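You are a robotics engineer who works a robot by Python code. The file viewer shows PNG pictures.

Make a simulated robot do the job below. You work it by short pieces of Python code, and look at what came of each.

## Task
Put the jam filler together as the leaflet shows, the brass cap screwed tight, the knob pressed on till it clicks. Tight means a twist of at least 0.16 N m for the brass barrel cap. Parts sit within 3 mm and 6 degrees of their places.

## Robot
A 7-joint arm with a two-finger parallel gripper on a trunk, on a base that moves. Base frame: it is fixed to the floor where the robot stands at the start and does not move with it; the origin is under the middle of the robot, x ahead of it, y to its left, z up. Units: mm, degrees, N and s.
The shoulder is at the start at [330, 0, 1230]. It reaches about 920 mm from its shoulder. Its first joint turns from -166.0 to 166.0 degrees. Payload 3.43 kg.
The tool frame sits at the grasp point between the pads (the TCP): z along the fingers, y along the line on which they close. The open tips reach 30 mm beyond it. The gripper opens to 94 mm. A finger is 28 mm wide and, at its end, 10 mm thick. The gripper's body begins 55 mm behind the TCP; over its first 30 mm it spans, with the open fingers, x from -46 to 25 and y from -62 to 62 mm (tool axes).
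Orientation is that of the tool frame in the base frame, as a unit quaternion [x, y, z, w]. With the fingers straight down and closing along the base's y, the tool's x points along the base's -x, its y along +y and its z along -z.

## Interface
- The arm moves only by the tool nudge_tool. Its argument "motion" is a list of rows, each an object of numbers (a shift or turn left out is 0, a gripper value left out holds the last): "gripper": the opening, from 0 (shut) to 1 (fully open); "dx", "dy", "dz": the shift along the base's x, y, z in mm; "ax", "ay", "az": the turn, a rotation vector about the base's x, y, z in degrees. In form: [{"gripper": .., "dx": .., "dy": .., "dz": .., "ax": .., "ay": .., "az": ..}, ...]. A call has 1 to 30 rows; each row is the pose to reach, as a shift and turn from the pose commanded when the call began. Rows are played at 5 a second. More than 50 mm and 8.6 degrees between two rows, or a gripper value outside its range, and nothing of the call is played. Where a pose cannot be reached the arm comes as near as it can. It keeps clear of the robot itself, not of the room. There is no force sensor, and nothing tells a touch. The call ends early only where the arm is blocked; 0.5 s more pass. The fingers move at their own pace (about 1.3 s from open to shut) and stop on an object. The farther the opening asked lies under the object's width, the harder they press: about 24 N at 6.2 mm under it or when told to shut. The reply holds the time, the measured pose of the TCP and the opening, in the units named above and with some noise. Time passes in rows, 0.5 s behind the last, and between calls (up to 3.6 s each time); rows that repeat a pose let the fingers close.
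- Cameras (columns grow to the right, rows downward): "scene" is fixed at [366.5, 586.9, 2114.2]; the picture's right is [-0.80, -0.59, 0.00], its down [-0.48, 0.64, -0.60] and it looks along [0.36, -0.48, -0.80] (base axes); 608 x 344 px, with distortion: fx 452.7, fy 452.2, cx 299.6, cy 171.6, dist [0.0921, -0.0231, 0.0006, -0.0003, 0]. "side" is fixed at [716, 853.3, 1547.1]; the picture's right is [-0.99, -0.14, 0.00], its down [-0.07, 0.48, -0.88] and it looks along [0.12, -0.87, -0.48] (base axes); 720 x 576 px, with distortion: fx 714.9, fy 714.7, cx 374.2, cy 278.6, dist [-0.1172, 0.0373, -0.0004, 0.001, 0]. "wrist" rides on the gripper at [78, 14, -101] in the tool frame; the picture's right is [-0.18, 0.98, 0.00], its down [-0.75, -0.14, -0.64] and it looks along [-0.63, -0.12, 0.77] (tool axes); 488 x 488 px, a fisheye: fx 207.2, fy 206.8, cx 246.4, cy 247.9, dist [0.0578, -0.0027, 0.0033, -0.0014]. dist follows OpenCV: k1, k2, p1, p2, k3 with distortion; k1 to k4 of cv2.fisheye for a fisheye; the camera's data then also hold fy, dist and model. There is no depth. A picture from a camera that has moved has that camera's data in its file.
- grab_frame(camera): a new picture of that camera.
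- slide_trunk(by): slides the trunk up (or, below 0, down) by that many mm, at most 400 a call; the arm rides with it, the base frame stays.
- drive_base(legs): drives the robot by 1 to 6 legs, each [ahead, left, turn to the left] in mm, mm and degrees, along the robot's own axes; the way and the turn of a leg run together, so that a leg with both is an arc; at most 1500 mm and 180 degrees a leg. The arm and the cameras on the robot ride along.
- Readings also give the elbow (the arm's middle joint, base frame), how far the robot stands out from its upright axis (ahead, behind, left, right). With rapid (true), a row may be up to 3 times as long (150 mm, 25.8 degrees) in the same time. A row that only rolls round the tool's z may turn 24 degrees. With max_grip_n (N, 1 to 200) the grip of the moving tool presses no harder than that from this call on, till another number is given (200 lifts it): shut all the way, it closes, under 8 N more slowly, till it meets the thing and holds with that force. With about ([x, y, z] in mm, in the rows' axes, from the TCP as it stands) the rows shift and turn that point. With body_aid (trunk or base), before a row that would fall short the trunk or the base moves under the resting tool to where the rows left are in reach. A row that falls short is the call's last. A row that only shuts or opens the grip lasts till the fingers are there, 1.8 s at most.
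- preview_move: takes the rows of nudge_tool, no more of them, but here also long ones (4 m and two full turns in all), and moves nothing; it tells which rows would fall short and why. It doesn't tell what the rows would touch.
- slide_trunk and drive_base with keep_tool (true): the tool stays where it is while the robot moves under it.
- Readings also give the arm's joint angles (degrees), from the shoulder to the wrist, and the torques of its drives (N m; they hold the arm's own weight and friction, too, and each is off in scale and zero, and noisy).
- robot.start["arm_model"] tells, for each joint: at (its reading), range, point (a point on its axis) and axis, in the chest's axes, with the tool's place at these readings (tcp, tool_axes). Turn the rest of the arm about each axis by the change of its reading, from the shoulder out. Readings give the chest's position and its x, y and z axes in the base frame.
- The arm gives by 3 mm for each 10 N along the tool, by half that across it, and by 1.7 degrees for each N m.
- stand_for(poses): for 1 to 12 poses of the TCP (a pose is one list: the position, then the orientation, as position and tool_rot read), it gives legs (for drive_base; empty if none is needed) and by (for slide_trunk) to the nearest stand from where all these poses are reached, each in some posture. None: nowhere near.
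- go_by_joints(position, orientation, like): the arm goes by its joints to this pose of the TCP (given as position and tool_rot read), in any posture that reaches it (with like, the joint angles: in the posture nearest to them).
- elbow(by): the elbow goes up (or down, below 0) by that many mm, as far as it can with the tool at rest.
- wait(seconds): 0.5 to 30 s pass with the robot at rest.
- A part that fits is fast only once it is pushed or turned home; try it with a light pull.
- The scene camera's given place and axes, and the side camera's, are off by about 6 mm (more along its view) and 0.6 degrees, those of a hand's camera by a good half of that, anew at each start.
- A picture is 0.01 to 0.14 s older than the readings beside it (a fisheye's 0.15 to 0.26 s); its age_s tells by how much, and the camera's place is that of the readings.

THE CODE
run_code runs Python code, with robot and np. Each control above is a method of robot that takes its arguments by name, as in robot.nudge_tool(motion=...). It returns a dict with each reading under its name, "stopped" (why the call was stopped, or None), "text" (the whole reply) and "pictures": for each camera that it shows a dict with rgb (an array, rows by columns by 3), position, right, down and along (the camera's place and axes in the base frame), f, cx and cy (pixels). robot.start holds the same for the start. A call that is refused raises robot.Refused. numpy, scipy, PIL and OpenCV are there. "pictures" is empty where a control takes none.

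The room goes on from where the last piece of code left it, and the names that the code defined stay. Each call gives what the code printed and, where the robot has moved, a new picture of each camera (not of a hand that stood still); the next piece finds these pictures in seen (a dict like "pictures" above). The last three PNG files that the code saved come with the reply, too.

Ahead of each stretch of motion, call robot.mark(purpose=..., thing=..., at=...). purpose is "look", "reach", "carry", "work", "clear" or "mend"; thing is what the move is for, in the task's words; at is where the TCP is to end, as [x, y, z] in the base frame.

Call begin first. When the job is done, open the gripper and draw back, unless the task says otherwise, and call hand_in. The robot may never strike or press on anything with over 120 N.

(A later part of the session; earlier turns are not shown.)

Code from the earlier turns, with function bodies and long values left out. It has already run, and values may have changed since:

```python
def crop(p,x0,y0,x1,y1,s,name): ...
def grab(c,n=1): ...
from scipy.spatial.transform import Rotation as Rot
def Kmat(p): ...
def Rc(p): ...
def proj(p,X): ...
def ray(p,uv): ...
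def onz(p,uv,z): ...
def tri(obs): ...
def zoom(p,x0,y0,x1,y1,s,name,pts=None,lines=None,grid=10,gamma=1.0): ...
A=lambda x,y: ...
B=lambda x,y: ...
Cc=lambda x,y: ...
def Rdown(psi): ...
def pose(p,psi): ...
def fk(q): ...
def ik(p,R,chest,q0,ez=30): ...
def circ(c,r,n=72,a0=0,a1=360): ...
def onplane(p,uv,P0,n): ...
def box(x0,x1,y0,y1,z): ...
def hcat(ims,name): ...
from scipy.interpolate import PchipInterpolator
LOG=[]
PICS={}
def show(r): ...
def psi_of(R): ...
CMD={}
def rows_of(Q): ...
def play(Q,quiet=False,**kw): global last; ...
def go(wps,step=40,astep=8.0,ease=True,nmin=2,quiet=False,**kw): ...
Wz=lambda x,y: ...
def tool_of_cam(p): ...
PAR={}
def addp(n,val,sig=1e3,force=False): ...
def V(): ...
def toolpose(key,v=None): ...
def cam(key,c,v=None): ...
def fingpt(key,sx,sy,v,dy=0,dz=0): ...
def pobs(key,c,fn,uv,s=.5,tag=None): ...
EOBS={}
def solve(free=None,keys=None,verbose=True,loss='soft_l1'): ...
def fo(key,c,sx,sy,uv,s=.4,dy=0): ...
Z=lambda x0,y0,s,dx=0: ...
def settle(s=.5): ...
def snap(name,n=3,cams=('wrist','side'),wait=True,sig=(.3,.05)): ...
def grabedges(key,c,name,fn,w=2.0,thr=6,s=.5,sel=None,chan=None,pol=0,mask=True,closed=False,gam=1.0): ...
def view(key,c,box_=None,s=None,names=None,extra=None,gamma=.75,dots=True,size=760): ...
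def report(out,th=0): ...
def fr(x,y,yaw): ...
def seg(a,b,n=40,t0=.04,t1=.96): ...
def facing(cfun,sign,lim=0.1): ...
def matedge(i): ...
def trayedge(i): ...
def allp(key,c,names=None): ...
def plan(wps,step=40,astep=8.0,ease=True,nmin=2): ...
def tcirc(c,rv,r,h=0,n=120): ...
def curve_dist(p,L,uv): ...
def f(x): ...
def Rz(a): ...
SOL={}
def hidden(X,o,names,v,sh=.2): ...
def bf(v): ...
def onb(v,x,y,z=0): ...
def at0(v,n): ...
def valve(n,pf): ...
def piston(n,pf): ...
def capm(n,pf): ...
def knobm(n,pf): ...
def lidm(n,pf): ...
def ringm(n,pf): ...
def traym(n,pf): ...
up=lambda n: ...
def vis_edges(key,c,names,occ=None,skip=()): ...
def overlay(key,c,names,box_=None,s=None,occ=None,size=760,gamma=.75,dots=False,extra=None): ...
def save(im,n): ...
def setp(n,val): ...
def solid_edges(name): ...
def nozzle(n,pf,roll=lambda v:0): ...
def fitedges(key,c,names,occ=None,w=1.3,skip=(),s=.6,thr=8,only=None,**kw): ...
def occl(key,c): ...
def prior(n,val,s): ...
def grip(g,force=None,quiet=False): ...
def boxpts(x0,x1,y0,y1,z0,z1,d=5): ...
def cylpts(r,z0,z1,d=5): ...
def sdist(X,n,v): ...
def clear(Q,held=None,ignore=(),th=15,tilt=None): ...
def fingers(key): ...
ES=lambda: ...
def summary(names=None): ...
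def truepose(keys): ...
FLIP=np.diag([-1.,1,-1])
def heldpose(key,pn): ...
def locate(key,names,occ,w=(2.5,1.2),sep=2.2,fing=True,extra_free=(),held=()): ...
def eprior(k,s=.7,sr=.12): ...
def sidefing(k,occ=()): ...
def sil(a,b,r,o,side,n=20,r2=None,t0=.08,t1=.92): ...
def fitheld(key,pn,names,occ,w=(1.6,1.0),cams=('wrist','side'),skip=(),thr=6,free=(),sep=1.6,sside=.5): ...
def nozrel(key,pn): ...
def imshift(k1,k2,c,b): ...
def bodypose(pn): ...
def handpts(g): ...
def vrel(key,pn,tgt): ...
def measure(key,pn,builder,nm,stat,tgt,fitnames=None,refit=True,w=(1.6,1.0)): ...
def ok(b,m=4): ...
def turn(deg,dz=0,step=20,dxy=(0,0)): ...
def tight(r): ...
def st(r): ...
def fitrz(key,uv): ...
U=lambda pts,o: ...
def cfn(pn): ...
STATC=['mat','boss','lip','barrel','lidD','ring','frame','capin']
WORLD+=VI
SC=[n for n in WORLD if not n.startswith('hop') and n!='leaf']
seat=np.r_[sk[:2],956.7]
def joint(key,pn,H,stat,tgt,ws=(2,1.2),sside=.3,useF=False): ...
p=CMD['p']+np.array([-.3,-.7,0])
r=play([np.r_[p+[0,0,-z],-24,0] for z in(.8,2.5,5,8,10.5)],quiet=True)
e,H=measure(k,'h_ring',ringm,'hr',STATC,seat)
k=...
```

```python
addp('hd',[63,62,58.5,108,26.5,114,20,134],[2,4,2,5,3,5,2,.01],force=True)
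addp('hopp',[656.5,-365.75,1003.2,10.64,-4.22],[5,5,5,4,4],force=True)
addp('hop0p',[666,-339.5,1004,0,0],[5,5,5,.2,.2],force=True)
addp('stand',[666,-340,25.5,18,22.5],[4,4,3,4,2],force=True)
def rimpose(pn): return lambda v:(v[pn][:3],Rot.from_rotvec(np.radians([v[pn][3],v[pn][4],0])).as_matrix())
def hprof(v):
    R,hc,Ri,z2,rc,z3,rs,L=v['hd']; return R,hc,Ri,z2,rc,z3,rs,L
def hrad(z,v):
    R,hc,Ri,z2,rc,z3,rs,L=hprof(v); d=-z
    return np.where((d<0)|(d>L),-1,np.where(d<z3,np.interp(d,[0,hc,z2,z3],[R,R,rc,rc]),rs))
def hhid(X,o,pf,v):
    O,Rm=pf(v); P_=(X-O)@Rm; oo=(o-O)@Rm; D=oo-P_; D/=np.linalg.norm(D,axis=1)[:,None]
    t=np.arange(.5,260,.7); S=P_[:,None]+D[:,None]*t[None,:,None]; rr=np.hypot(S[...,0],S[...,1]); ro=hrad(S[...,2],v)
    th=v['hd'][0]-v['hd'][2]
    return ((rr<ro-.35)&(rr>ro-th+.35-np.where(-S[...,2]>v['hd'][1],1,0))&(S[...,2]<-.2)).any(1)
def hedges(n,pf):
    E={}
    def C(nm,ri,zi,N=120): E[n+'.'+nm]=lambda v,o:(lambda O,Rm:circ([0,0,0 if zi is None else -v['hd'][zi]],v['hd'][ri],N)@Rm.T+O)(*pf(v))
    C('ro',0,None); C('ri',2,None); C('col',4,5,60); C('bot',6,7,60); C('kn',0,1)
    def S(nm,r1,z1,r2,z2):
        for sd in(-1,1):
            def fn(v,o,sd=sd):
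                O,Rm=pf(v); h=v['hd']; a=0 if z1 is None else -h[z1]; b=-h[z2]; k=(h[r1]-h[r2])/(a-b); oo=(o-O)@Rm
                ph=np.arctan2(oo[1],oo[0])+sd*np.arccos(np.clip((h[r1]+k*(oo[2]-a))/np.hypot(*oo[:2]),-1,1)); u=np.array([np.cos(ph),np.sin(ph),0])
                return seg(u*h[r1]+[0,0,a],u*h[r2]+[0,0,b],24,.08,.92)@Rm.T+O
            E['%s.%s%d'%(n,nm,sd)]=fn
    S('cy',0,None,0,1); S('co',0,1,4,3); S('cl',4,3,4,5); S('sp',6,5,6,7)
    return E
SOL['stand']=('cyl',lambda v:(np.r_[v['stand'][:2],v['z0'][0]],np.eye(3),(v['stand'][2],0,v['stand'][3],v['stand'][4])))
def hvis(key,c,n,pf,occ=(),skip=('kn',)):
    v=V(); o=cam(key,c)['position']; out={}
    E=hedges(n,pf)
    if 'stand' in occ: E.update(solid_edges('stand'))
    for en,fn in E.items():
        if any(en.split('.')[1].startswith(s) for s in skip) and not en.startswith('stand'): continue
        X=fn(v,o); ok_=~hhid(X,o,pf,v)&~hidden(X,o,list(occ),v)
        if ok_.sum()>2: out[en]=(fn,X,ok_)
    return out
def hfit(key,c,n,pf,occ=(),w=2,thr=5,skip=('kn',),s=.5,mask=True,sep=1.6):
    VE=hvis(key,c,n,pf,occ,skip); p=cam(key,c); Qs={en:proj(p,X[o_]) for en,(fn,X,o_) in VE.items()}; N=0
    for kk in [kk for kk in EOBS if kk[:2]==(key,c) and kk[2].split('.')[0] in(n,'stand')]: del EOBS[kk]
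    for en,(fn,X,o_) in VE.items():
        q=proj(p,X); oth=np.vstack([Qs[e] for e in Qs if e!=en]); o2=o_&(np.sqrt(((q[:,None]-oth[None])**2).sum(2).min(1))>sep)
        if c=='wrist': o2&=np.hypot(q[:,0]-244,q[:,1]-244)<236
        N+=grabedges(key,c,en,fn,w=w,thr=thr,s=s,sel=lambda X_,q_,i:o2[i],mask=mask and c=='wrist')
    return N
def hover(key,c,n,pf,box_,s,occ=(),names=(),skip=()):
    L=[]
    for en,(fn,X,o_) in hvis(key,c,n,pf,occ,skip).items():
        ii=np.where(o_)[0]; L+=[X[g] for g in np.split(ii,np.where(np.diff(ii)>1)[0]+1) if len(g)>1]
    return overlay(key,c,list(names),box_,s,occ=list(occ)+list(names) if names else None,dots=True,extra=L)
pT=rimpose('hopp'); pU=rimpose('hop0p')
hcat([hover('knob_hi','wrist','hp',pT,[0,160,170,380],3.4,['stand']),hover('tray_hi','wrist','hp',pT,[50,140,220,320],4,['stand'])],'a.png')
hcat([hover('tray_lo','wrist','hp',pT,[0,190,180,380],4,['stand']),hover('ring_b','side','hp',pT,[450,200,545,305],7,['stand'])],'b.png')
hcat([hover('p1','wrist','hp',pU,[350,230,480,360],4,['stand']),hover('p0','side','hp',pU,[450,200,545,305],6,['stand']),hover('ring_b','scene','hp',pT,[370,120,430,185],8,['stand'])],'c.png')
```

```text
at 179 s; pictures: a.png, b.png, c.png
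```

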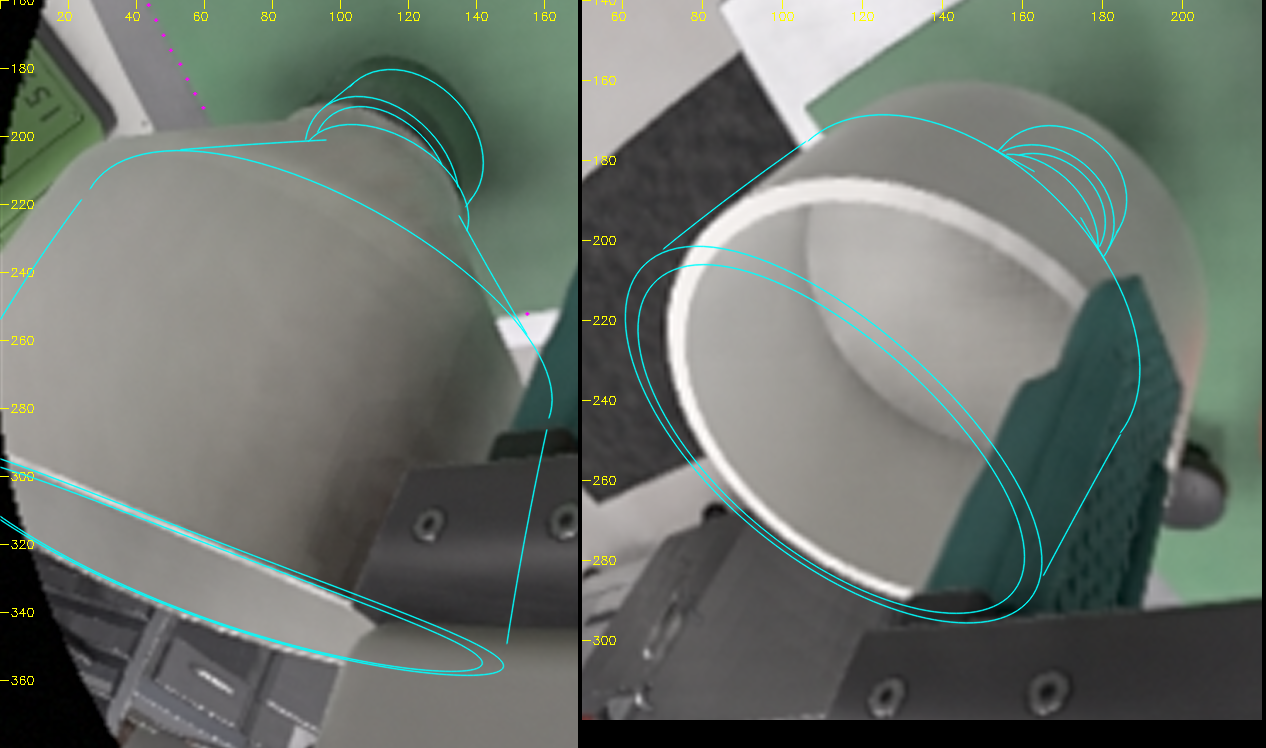

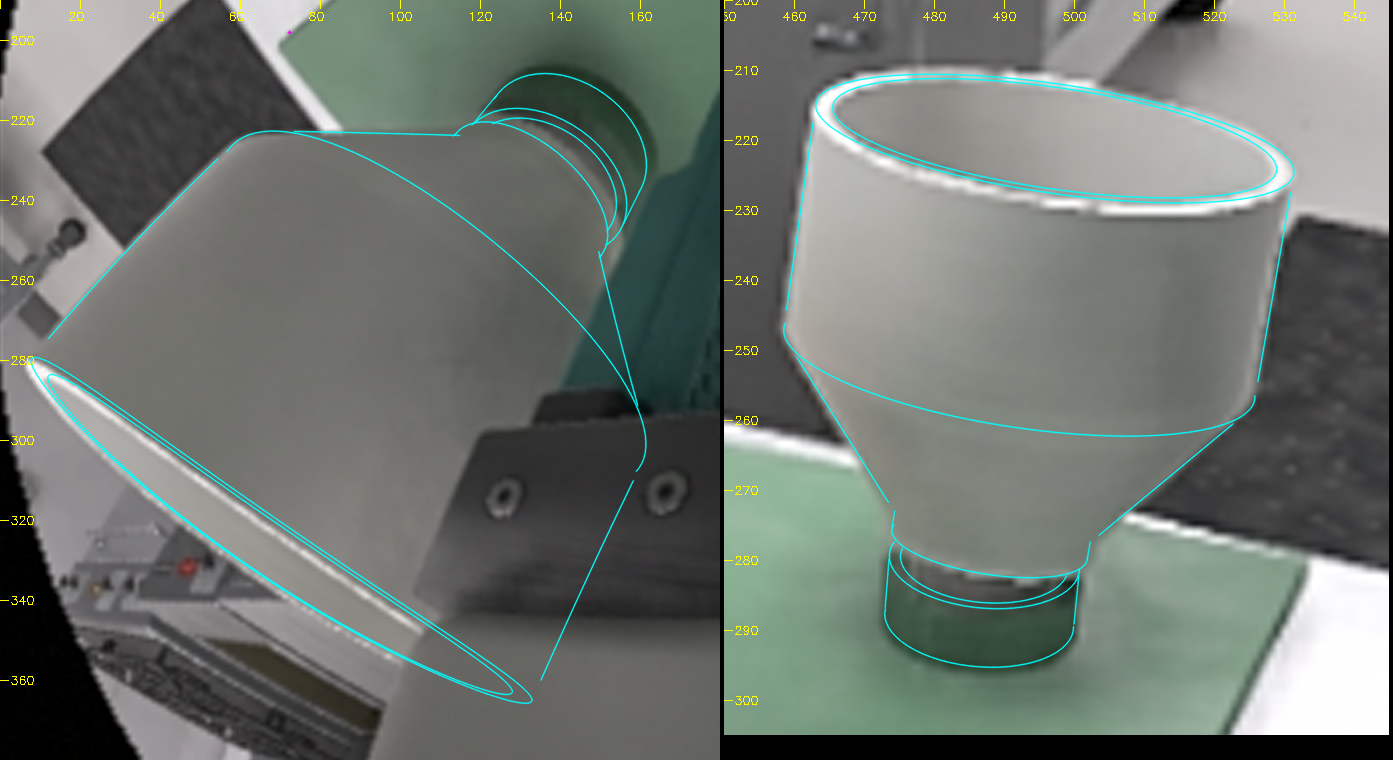

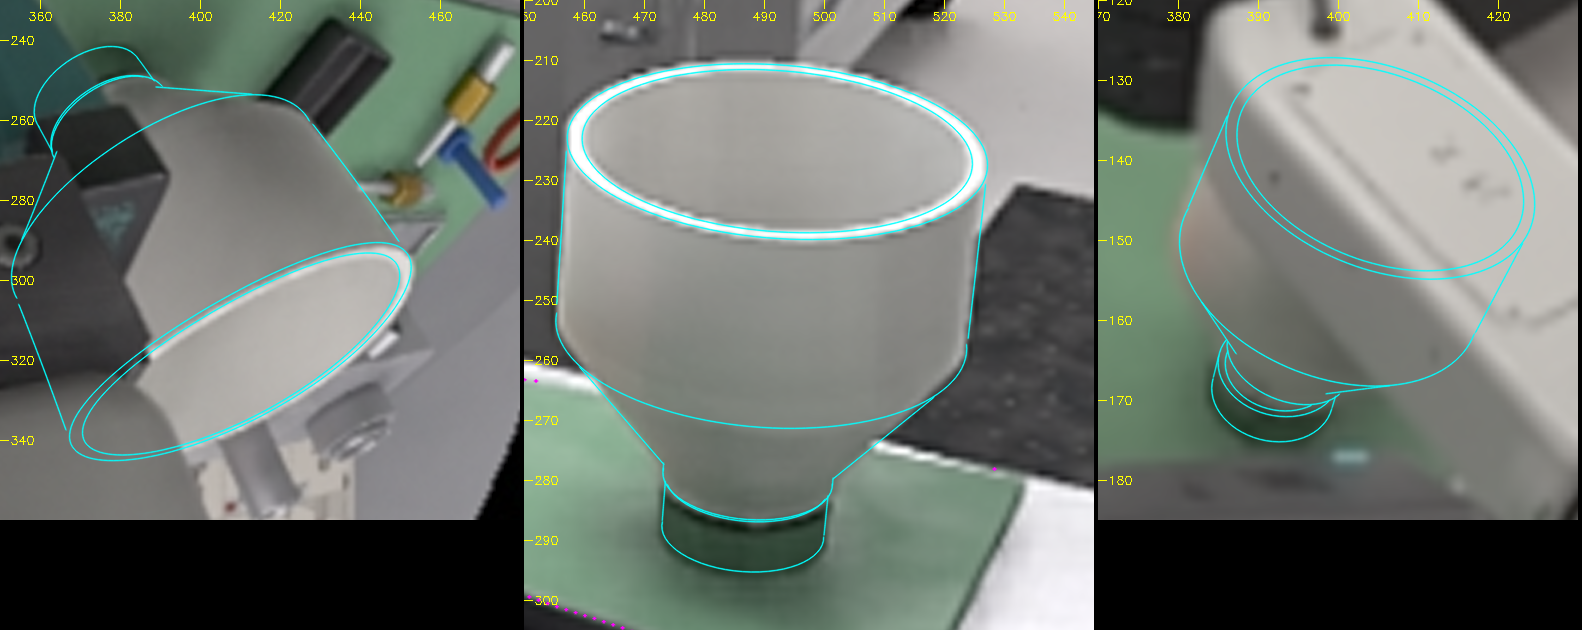

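```python
print([ (k,imshift('ring_b',k,'side',[470,205,535,285]).round(2).tolist()) for k in('tray_over','pist_pre','cap_h','knob_hi','knob_f')])
VU=[('p0','side'),('p0','scene'),('p1','wrist'),('tray_hi','wrist')]; VT=[('tray_lo','wrist'),('tray_at','wrist'),('knob_hi','wrist'),('knob_at','wrist'),('ring_b','side'),('knob_f','side')]
keys=list({k for k,c in VU+VT})
for w in(4,2.5,1.5,1.1):
    N=[hfit(k,c,'hp',pU,['stand'],w=w if c=='wrist' else min(w,1.5),sep=1.3) for k,c in VU]+[hfit(k,c,'hp',pT,['stand'],w=w if c=='wrist' else min(w,1.5),sep=1.3) for k,c in VT]
    out=solve(free=['hd','hopp','hop0p','stand'],keys=keys,verbose=(w==1.1))
print(N)
hcat([hover('knob_hi','wrist','hp',pT,[0,160,170,380],3.4,['stand']),hover('tray_hi','wrist','hp',pU,[50,140,220,320],4,['stand'])],'a.png')
hcat([hover('tray_lo','wrist','hp',pT,[0,190,180,380],4,['stand']),hover('ring_b','side','hp',pT,[450,200,545,305],7,['stand'])],'b.png')
hcat([hover('knob_at','wrist','hp',pT,[40,180,150,280],6,['stand']),hover('tray_at','wrist','hp',pT,[70,220,170,310],6,['stand'])],'c.png')
```

```text
[('tray_over', [0.38999998569488525, -0.25999999046325684]), ('pist_pre', [0.49000000953674316, -0.1899999976158142]), ('cap_h', [0.3799999952316284, -0.10000000149011612]), ('knob_hi', [0.5, 0.05000000074505806]), ('knob_f', [0.1899999976158142, 0.10999999940395355])]
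hd [ 62.4   60.14  57.95 106.93  29.04 112.98  20.   134.  ] +- [0.06 0.17 0.13 0.3  0.17 0.19 2.   0.01]
hopp [ 657.22 -357.73 1006.6     9.62   -4.37] +- [0.06 0.11 0.07 0.09 0.05]
hop0p [ 666.6  -337.61 1004.89    0.08    0.02] +- [0.08 0.15 0.1  0.1  0.09]
stand [ 666.62 -337.04   26.9    23.83   22.15] +- [0.07 0.08 0.06 0.2  0.31]
[138, 29, 87, 96, 98, 82, 119, 92, 106, 111]
at 179 s; pictures: a.png, b.png, c.png
```

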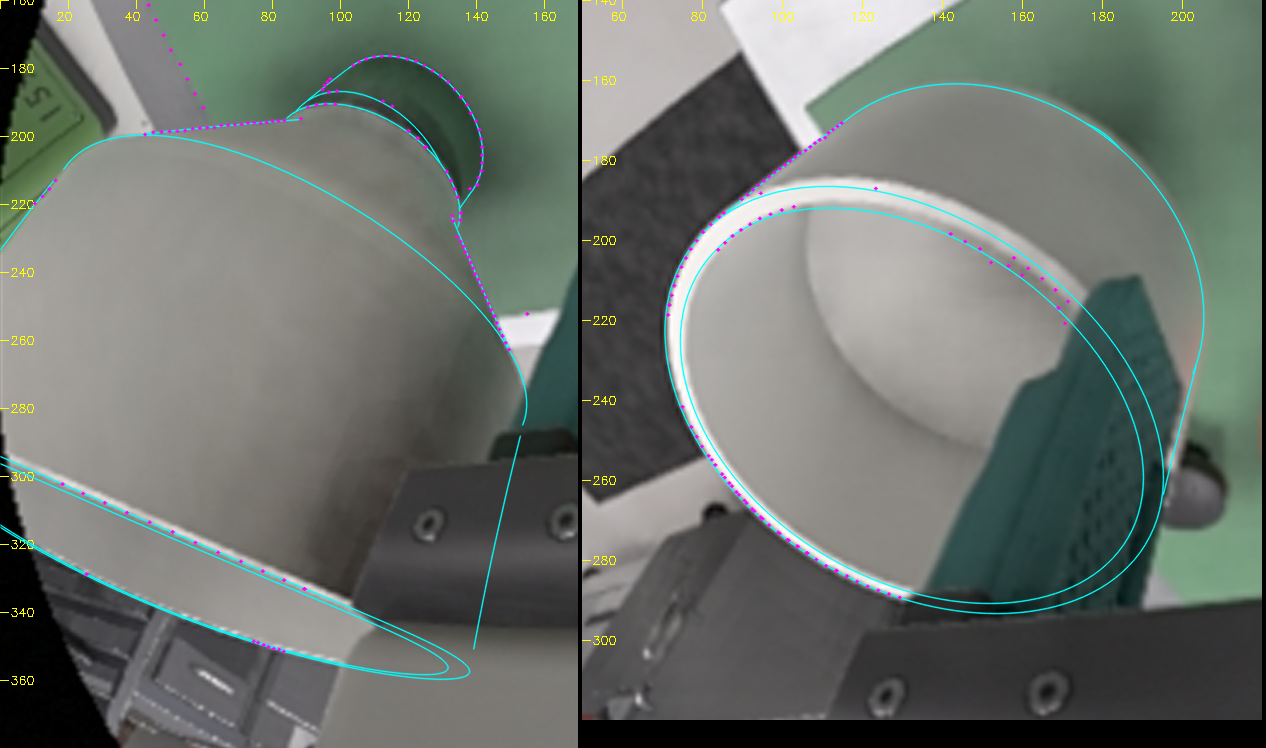

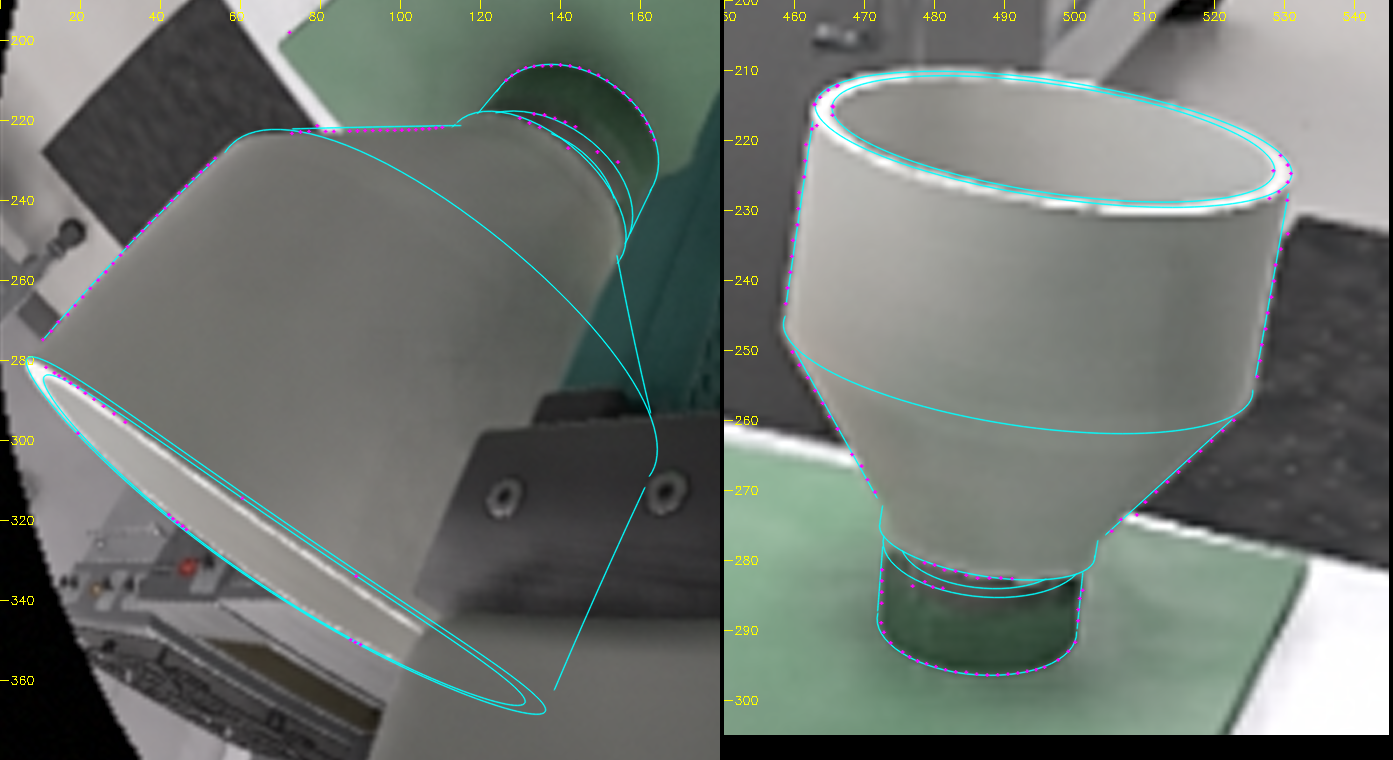

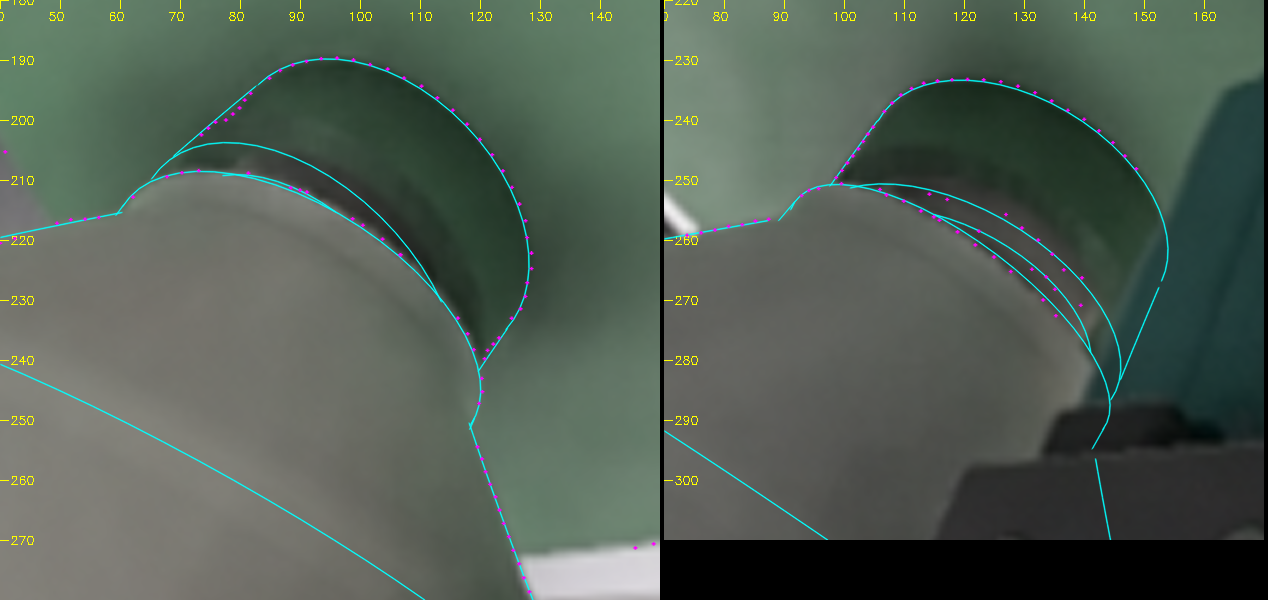

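```python
setp('stand',[666.6,-337.1,26.9,18.5,22.5])
print(V()['hd'])
```

```text
[ 62.4   60.14  57.95 106.93  29.04 112.98  20.   134.  ]
at 179 s; pictures: none, as the robot has not moved
```

```python
CMD['t']=np.zeros(2)
def RT(psi,t): return Rot.from_rotvec(np.radians([t[0],t[1],0]))*Rdown(psi)
def cur7(): return np.r_[CMD['p'],CMD['psi'],CMD['g'],CMD['t']]
def rows7(Q):
    R0=RT(CMD['psi'],CMD['t']); out=[]
    for q in Q:
        a=np.degrees((RT(q[3],q[5:7])*R0.inv()).as_rotvec()); d=q[:3]-CMD['p']
        out.append(dict(dx=float(d[0]),dy=float(d[1]),dz=float(d[2]),ax=float(a[0]),ay=float(a[1]),az=float(a[2]),gripper=float(np.clip(q[4]/94,0,1))))
    return out
def play7(Q,**kw):
    global last
    Q=np.array(Q,float); assert len(Q)<=30
    r=robot.nudge_tool(motion=rows7(Q),**kw); last=r; q=Q[-1]
    CMD.update(p=q[:3].copy(),psi=q[3],g=q[4],t=q[5:7].copy()); LOG.append((q.copy(),{k:v for k,v in r.items() if k!='pictures'}))
    if r['stopped'] or 'short' in r['text']: print(r['text']); raise RuntimeError('stopped')
    st7(r); return r
def st7(r): print('cmd',CMD['p'].round(1),CMD['psi'],CMD['t'].round(1),'pos',r['position'],'err',np.round(np.array(r['position'])-CMD['p'],1),'rot err',np.degrees((Rot.from_quat(r['tool_rot'])*RT(CMD['psi'],CMD['t']).inv()).as_rotvec()).round(2),'gap',r['finger_gap'],'tq',r['joint torques'],'q',r['joint angles'])
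def plan7(wps,step=35,astep=7.5,ease=True,nmin=2):
    Wp=np.array([cur7()]+[np.r_[w[0],w[1],w[2],w[3] if len(w)>3 else (0,0)] for w in wps],float)
    cost=lambda D:np.maximum(np.maximum(np.linalg.norm(D[:,:3],axis=1)/step,np.linalg.norm(D[:,[3,5,6]],axis=1)/astep),1e-4)
    s0=np.r_[0,np.cumsum(cost(np.diff(Wp,axis=0)))]; tt=np.linspace(0,s0[-1],600)
    Q=PchipInterpolator(s0,Wp)(tt) if len(Wp)>2 else np.linspace(Wp[0],Wp[1],600)
    s=np.r_[0,np.cumsum(cost(np.diff(Q,axis=0)))]; L=s[-1]; n=max(nmin,int(np.ceil(L+(1.3 if ease and L>2 else 0)))); v=np.ones(n)
    if ease and L>2: v[0]=.55; v[-1]=.35; v[-2]=.8
    u=np.cumsum(v)/v.sum()*L; O=np.array([np.interp(u,s,Q[:,k]) for k in range(7)]).T
    O[:,4]=Wp[np.clip(np.searchsorted(s0,np.interp(u,s,tt)-1e-6),1,len(Wp)-1),4]; return O
def clear7(Q,held=None,ignore=(),th=25,prev=True,gap=None):
    v=V(); Q=np.vstack([cur7(),Q]); best={}; gp=gap or LOG[-1][1]['finger_gap']
    for i in range(len(Q)-1):
        for u in(.25,.5,.75,1):
            q=Q[i]*(1-u)+Q[i+1]*u; R=RT(q[3],q[5:]).as_matrix(); gs=[gp] if held is not None else {Q[i,4],Q[i+1,4],Q[max(i-2,0),4]}
            for tag,P_ in(('hand',np.vstack([handpts(g) for g in gs])),('held',held)):
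                if P_ is None: continue
                X=P_@R.T+q[:3]
                for n in WORLD:
                    if n in ignore: continue
                    dd=sdist(X,n,v).min()
                    if dd<best.get((tag,n),(th,))[0]: best[(tag,n)]=(dd,i+u)
    print('rows',len(Q)-1,'clearance:',', '.join('%s-%s %.1f@%.1f'%(k[0],k[1],b[0],b[1]) for k,b in sorted(best.items(),key=lambda x:x[1][0])))
    if prev: print(robot.preview_move(motion=rows7(Q[1:31]))['text'])
    return best
def hopsolids(n,pf):
    SOL[n+'A']=('cyl',lambda v:(*pf(v),(v['hd'][0],-v['hd'][1],0,v['hd'][2])))
    SOL[n+'B']=('cyl',lambda v:(*pf(v),(54,-85,-v['hd'][1]-1)))
    SOL[n+'C']=('cyl',lambda v:(*pf(v),(38,-113,-85))); return [n+'A',n+'B',n+'C']
hopsolids('hop',pT)
addp('rin',[60.08,50.03,86.2,0,0,0],[1,1,.5,1,1,.01],force=True)
RI=ringm('ringin',bodypose('rin')); WORLD+=RI+['stand']; SC=[n for n in WORLD if not n.startswith('hop') and n!='leaf']
def hopgrasp(psi,side=-1,depth=10,out=0):
    # tool pose at the wall; side=-1: the hopper lies to the tool's right
    v=V(); h=v['hopp']; R=RT(psi,h[3:5]).as_matrix()@FLIP; rw=(v['hd'][0]+v['hd'][2])/2-.8+out
    return h[:3]+R@np.array([0,-side*rw-.45,-depth]),h[3:5].copy(),R
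G,tl,Rg=hopgrasp(-24); print(G,tl,Rg)
c0=dict(CMD); CMD.update(g=70)
wv=[([984,-43.5,1012],-24,70),([940,-42,1040],-24,70),([800,-170,1095],-24,36,tl*.5),(G+Rg[:,2]*75+[8,6,0],-24,36,tl),(G+Rg[:,2]*45,-24,36,tl),(G,-24,36,tl)]
Q=plan7(wv,step=33); b=clear7(Q); print(Q.round(1)); CMD.update(c0)
```

```text
[ 681.53 -303.14 1007.57] [ 9.62 -4.37] [[ 0.91  0.4  -0.08]
 [-0.41  0.9  -0.17]
 [ 0.    0.18  0.98]]
rows 18 clearance: hand-ringin 5.3@0.2, hand-boss 6.5@0.2, hand-lip 10.7@0.2, hand-hopA 13.1@17.0, hand-hopB 21.1@18.0, hand-valveinS 24.4@2.2
every row is in reach
[[ 986.   -43.9 1006.   -24.    70.     0.     0. ]
 [ 964.5  -42.4 1028.5  -24.    70.     0.     0. ]
 [ 935.3  -42.2 1042.4  -24.    36.     0.    -0. ]
 [ 908.1  -51.9 1056.5  -24.    36.     0.4   -0.2]
 [ 884.6  -70.4 1068.7  -24.    36.     1.1   -0.5]
 [ 863.6  -92.8 1078.8  -24.    36.     1.9   -0.9]
 [ 843.8 -117.1 1086.7  -24.    36.     2.9   -1.3]
 [ 824.  -142.1 1092.3  -24.    36.     3.8   -1.7]
 [ 803.1 -166.7 1095.   -24.    36.     4.7   -2.1]
 [ 781.7 -190.9 1094.8  -24.    36.     5.6   -2.5]
 [ 761.6 -216.2 1094.1  -24.    36.     6.4   -2.9]
 [ 742.1 -242.  1093.   -24.    36.     7.4   -3.3]
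 [ 722.6 -267.8 1091.1  -24.    36.     8.2   -3.7]
 [ 702.5 -293.  1087.9  -24.    36.     9.1   -4.1]
 [ 681.4 -310.1 1075.8  -24.    36.     9.6   -4.4]
 [ 678.1 -310.3 1043.8  -24.    36.     9.6   -4.4]
 [ 679.6 -306.1 1018.3  -24.    36.     9.6   -4.4]
 [ 681.5 -303.1 1007.6  -24.    36.     9.6   -4.4]]
at 179 s; pictures: scene, wrist, side
```

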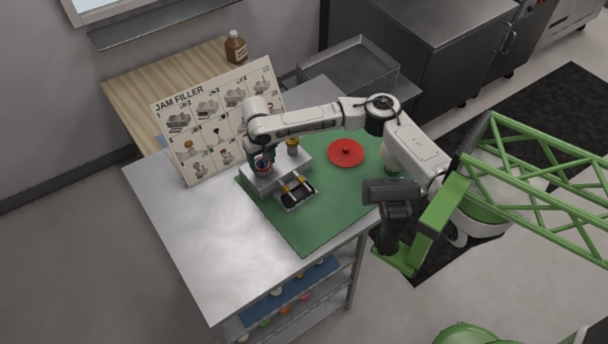

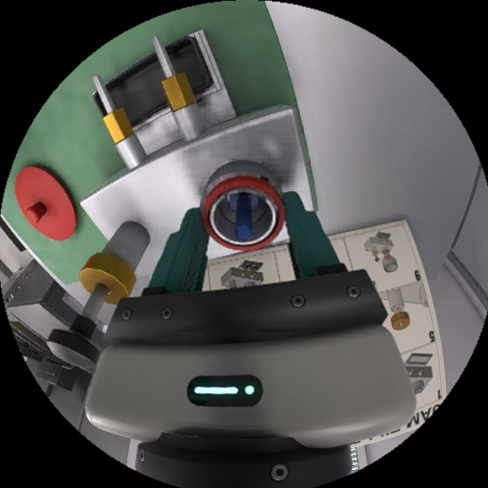

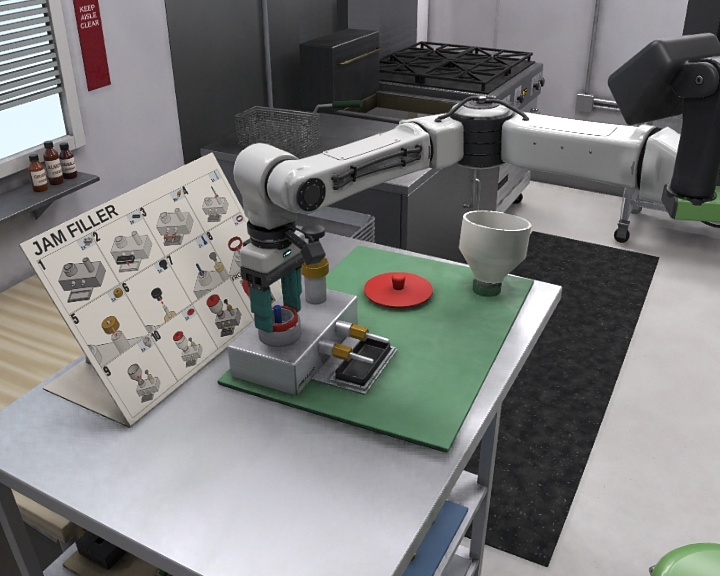

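```python
robot.mark(purpose='clear',thing='ring',at=[984,-43.5,1012])
r=play7([[988.8,-45.0,990.0,-24,71,0,0]])
wv=[([985,-43.8,1012],-24,71),([940,-42,1040],-24,71),([800,-170,1092],-24,36,tl*.5),(G+Rg[:,2]*78+[10,10,0],-24,36,tl),(G+Rg[:,2]*52,-24,36,tl)]
Q=plan7(wv,step=33); b=clear7(Q); ok(b,4)
robot.mark(purpose='reach',thing='hopper',at=G.tolist())
r=play7(Q)
k='hop_hi'; d=snap(k,sig=(1,.12)); eprior(k)
hcat([hover(k,'wrist','hp',pT,[0,40,330,330],3,['stand']+fingers(k)),hover(k,'side','hp',pT,[440,160,545,305],6,['stand']+fingers(k))],'a.png')
save(overlay(k,'side',RI+['boss','lip'],[250,290,310,350],10,occ=SC),'b.png')
```

```text
cmd [988.8 -45.  990. ] -24.0 [0. 0.] pos [989.3, -44.4, 990.9] err [0.5 0.6 0.9] rot err [-0.02 -0.11 -0.13] gap 71.3 tq [-0.49, 19.72, 10.48, 1.87, -0.93, -0.14, 0.19] q [33.3, 88.0, -91.6, 83.5, 88.1, -88.1, 74.4]
rows 17 clearance: hand-ringin 5.9@0.2, hand-boss 8.0@0.2, hand-lip 11.2@0.2, hand-hopA 18.8@17.0, hand-valveinS 23.4@2.2
every row is in reach
cmd [ 677.6 -311.8 1058.7] -24.0 [ 9.6 -4.4] pos [677.0, -312.7, 1059.8] err [-0.6 -0.9  1.1] rot err [-0.02 -0.13 -0.01] gap 36.2 tq [-0.85, 13.15, 9.65, 2.15, -0.88, 0.02, 0.24] q [101.0, 82.8, -77.6, 133.3, 99.1, -95.1, 56.9]
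tool by cam [ 677.38 -311.98 1058.29] - cmd [-0.21 -0.17 -0.4 ] - reading [ 0.28  0.42 -1.51] rot [ 9.5  -4.42  0.02] gap 36.2
at 184 s; pictures: scene, wrist, side, a.png, b.png
```

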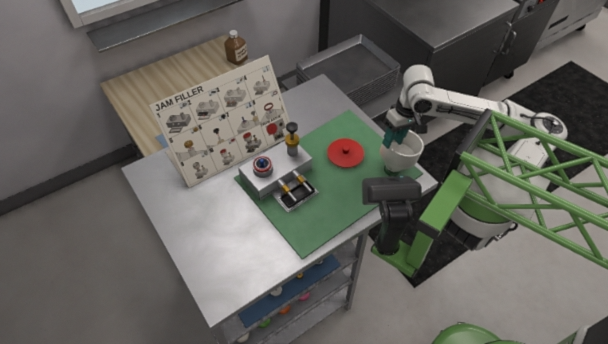

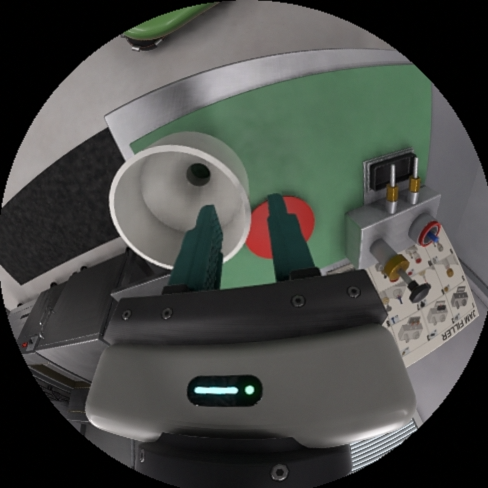

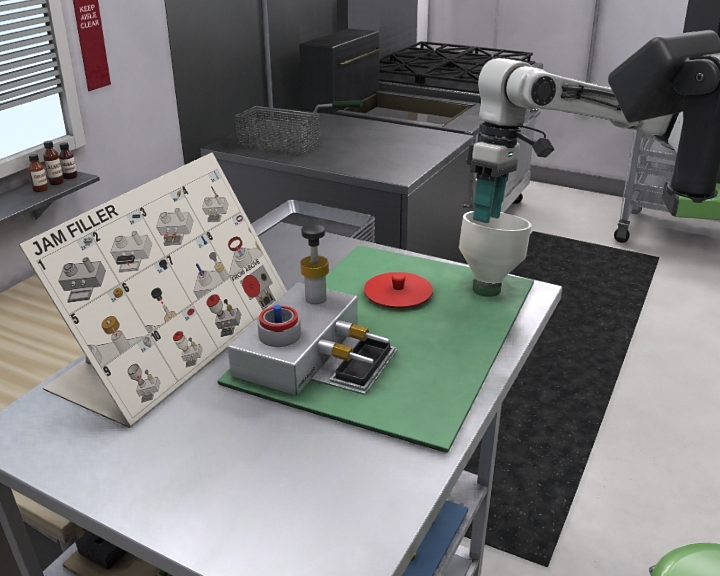

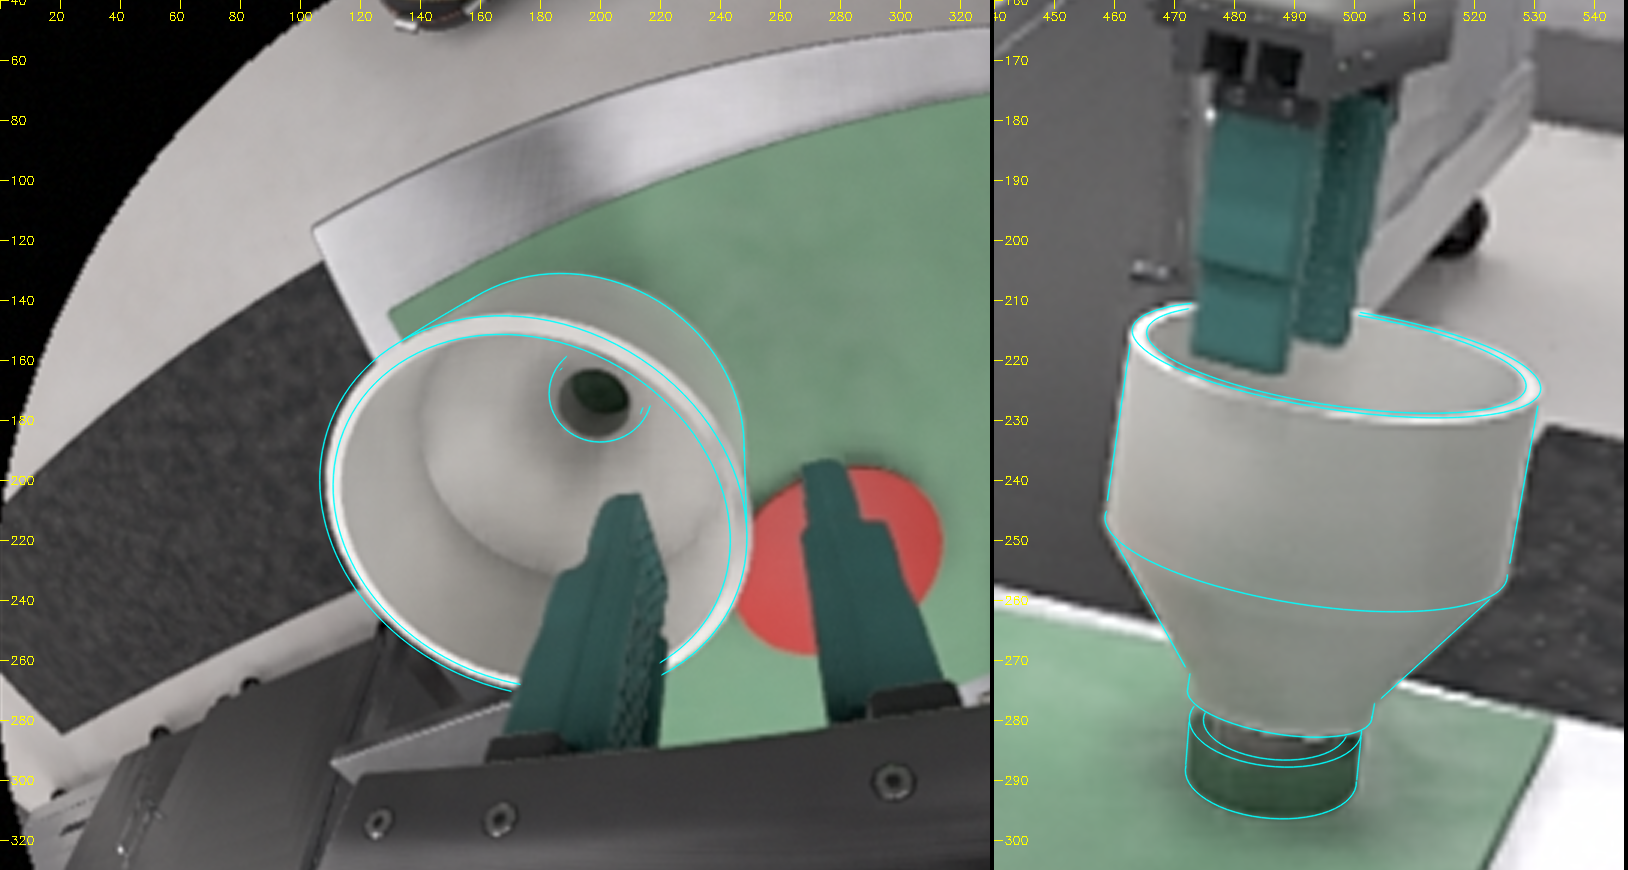

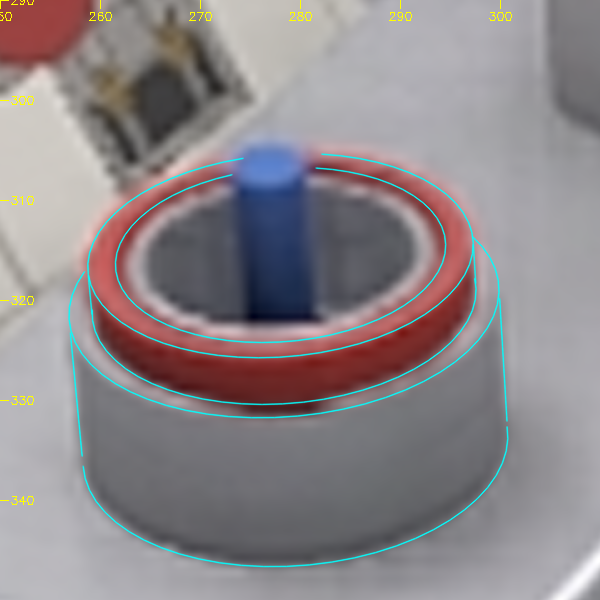

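```python
addp('hin',[14.5,108,57],[3,8,6],force=True)
_hedges=hedges
def hedges(n,pf):
    E=_hedges(n,pf)
    E[n+'.ho']=lambda v,o:(lambda O,Rm:circ([0,0,-v['hin'][1]],v['hin'][0],50)@Rm.T+O)(*pf(v))
    E[n+'.ik']=lambda v,o:(lambda O,Rm:circ([0,0,-v['hin'][2]],v['hd'][2]-.4,120)@Rm.T+O)(*pf(v))
    return E
def hhid(X,o,pf,v):
    O,Rm=pf(v); P_=(X-O)@Rm; oo=(o-O)@Rm; D=oo-P_; D/=np.linalg.norm(D,axis=1)[:,None]
    t=np.arange(.5,260,.7); S=P_[:,None]+D[:,None]*t[None,:,None]; rr=np.hypot(S[...,0],S[...,1]); ro=hrad(S[...,2],v)
    ri=np.interp(-S[...,2],[0,v['hin'][2],v['hin'][1]],[v['hd'][2],v['hd'][2],v['hin'][0]])
    return ((rr<ro-.35)&(rr>ri+.5)&(S[...,2]<-.2)).any(1)
k='hop_hi'
locate(k,['mat','lidD','frame','barrel','capin','boss'],SC+['hopA']+fingers(k))
keys=list({kk for kk,c in VU+VT})+['hop_hi']
prior('stand',[666.6,-337.1,26.9,18.5,22.5],[2,2,1,.01,.01])
for w in(2.5,1.5,1.1):
    N=[hfit(kk,c,'hp',pU,['stand'],w=w if c=='wrist' else min(w,1.5),sep=1.3,skip=('kn','ik','ho')) for kk,c in VU]+[hfit(kk,c,'hp',pT,['stand'],w=w if c=='wrist' else min(w,1.5),sep=1.3,skip=('kn','ik','ho')) for kk,c in VT]
    N+=[hfit(k,'wrist','hp',pT,['stand']+fingers(k),w=w,sep=1.3,s=.3,thr=3,skip=('kn',))]
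    for o in [o for o in EOBS if o[2] in('stand.c2','stand.i2')]: del EOBS[o]
    out=solve(free=['hd','hin','hopp','hop0p','stand','e_hop_hi'],keys=keys,verbose=(w==1.1))
truepose([k])
v=V(); t,R=toolpose(k,v); Rh=R@FLIP; O,Rm=pT(v)
print('rim centre in hand (fwd,left,up)',Rh.T@(O-t),'axis in hand',np.degrees(Rh.T@Rm[:,2])[:2])
hcat([hover(k,'wrist','hp',pT,[95,120,265,285],5.5,['stand']+fingers(k)),hover(k,'side','hp',pT,[440,160,545,305],6,['stand']+fingers(k),names=fingers(k))],'a.png')
```

```text
hop_hi 188 e [ 0.18  0.02  0.6  -0.03 -0.04  0.04] +- [0.49 0.39 0.44 0.06 0.08 0.07]
hop_hi [ 677.66 -311.51 1058.98] -reading [ 0.56  0.89 -0.82] -cam [0.28 0.47 0.69] -cmd [0.07 0.31 0.29] rot-cmd [ 9.47 -4.45  0.07]
hd [ 62.29  59.88  57.56 106.32  29.36 112.58  20.   134.  ] +- [0.05 0.17 0.05 0.29 0.17 0.19 2.   0.01]
hopp [ 657.55 -356.98 1006.46    8.91   -3.95] +- [0.06 0.09 0.07 0.06 0.04]
hop0p [ 666.64 -337.1  1004.88    0.09   -0.14] +- [0.07 0.14 0.09 0.09 0.09]
stand [ 666.6  -337.05   26.9    18.5    22.5 ] +- [0.08 0.09 0.06 0.01 0.01]
e_hop_hi [-0.85 -0.86  1.38  0.03 -0.03  0.12] +- [0.09 0.13 0.15 0.04 0.04 0.04]
hin [ 15.57 106.53  59.39] +- [0.06 0.32 0.16]
hop_hi [ 676.63 -312.39 1059.75] -reading [-0.47  0.01 -0.05] -cam [-0.75 -0.41  1.46] -cmd [-0.96 -0.57  1.07] rot-cmd [ 9.54 -4.44  0.14]
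rim centre in hand (fwd,left,up) [  0.34 -56.95 -43.55] axis in hand [0.18 0.77]
at 184 s; pictures: a.png
```

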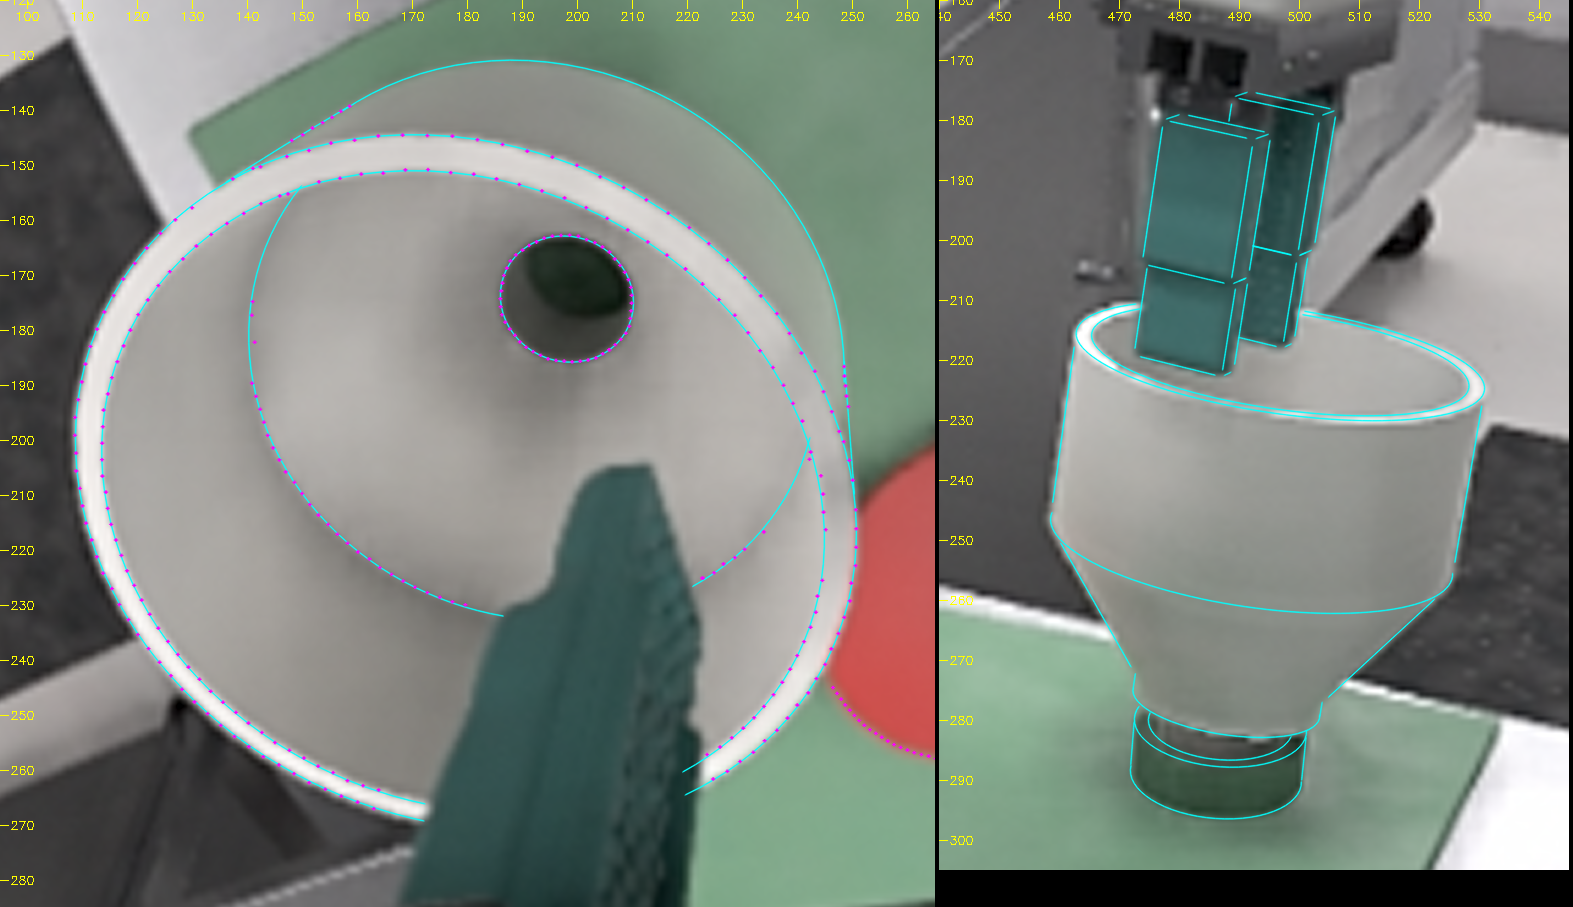

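```python
G,tl,Rg=hopgrasp(-24); print(G,tl)
Gc=G+np.array([.6,.5,-.3])
Q=[np.r_[Gc+Rg[:,2]*z,-24,g,tl] for z,g in((38,36),(20,22),(7,22),(0,22))]
b=clear7(np.array(Q),prev=False)
r=play7(Q)
def hopmeas(k,pf,free,stat,occ=('stand',),ws=(3,1.6,1.1),side=True):
    d=snap(k,sig=(1,.12)); eprior(k); fn=fingers(k); hs=hopsolids('hx',pf)
    for w in(2.5,1.2): n=fitedges(k,'wrist',stat,SC+hs+fn,w=w,sep=2.2); solve(free=['e_'+k],keys=[k],verbose=False)
    for w in ws:
        N=hfit(k,'wrist','hp',pf,list(occ)+fn,w=w,sep=1.3,s=.4,thr=3)
        if side: N+=hfit(k,'side','hp',pf,list(occ)+fn,w=min(w,1.6),sep=1.2,s=.4,thr=4,skip=('kn','ik','ho'))
        for o in [o for o in EOBS if o[0]==k and o[2].startswith('stand')]: del EOBS[o]
        solve(free=['e_'+k]+free,keys=[k],verbose=False)
    print(n,N,'e',PAR['e_'+k]['v'],[(f,PAR[f]['v']) for f in free]); truepose([k])
    v=V(); t,R=toolpose(k,v); Rh=R@FLIP; O,Rm=pf(v)
    print('rim centre in hand (fwd,left,up)',Rh.T@(O-t),'axis in hand',np.degrees(Rh.T@Rm[:,2])[:2],'| rim',O,'spout',O-Rm[:,2]*v['hd'][7],'axis',np.degrees(Rm[:2,2]))
k='hop_at'; hopmeas(k,pT,[],['mat','lidD','frame','barrel','capin','boss'])
hcat([hover(k,'wrist','hp',pT,[60,130,300,320],4,['stand']+fingers(k)),hover(k,'side','hp',pT,[440,170,545,305],6,['stand']+fingers(k),names=fingers(k))],'a.png')
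```

```text
[ 681.76 -302.61 1006.53] [ 8.91 -3.95]
rows 4 clearance: hand-hopA 6.9@3.5, hand-hopB 20.5@4.0
cmd [ 682.4 -302.1 1006.2] -24.0 [ 8.9 -4. ] pos [681.9, -303.4, 1004.7] err [-0.5 -1.3 -1.5] rot err [ 0.06 -0.18  0.02] gap 24.0 tq [-0.95, 13.28, 9.44, 3.34, -0.79, 0.05, 0.18] q [100.6, 78.2, -85.3, 134.5, 90.0, -93.2, 57.5]
tool by cam [ 682.13 -303.1  1006.83] - cmd [-0.23 -0.99  0.6 ] - reading [0.13 0.3  2.43] rot [ 8.84 -4.25  0.1 ] gap 25.7
187 387 e [-0.65 -0.1  -0.34  0.07  0.07  0.11] []
hop_at [ 681.58 -302.74 1006.57] -reading [-0.42  0.66  2.17] -cam [-0.55  0.36 -0.26] -cmd [-0.78 -0.63  0.34] rot-cmd [ 8.91 -4.17  0.2 ]
rim centre in hand (fwd,left,up) [ -0.17 -58.01  10.02] axis in hand [0.18 0.09] | rim [ 657.55 -356.98 1006.46] spout [ 666.75 -336.25  874.39] axis [-3.93 -8.86]
at 185 s; pictures: scene, wrist, side, a.png
```

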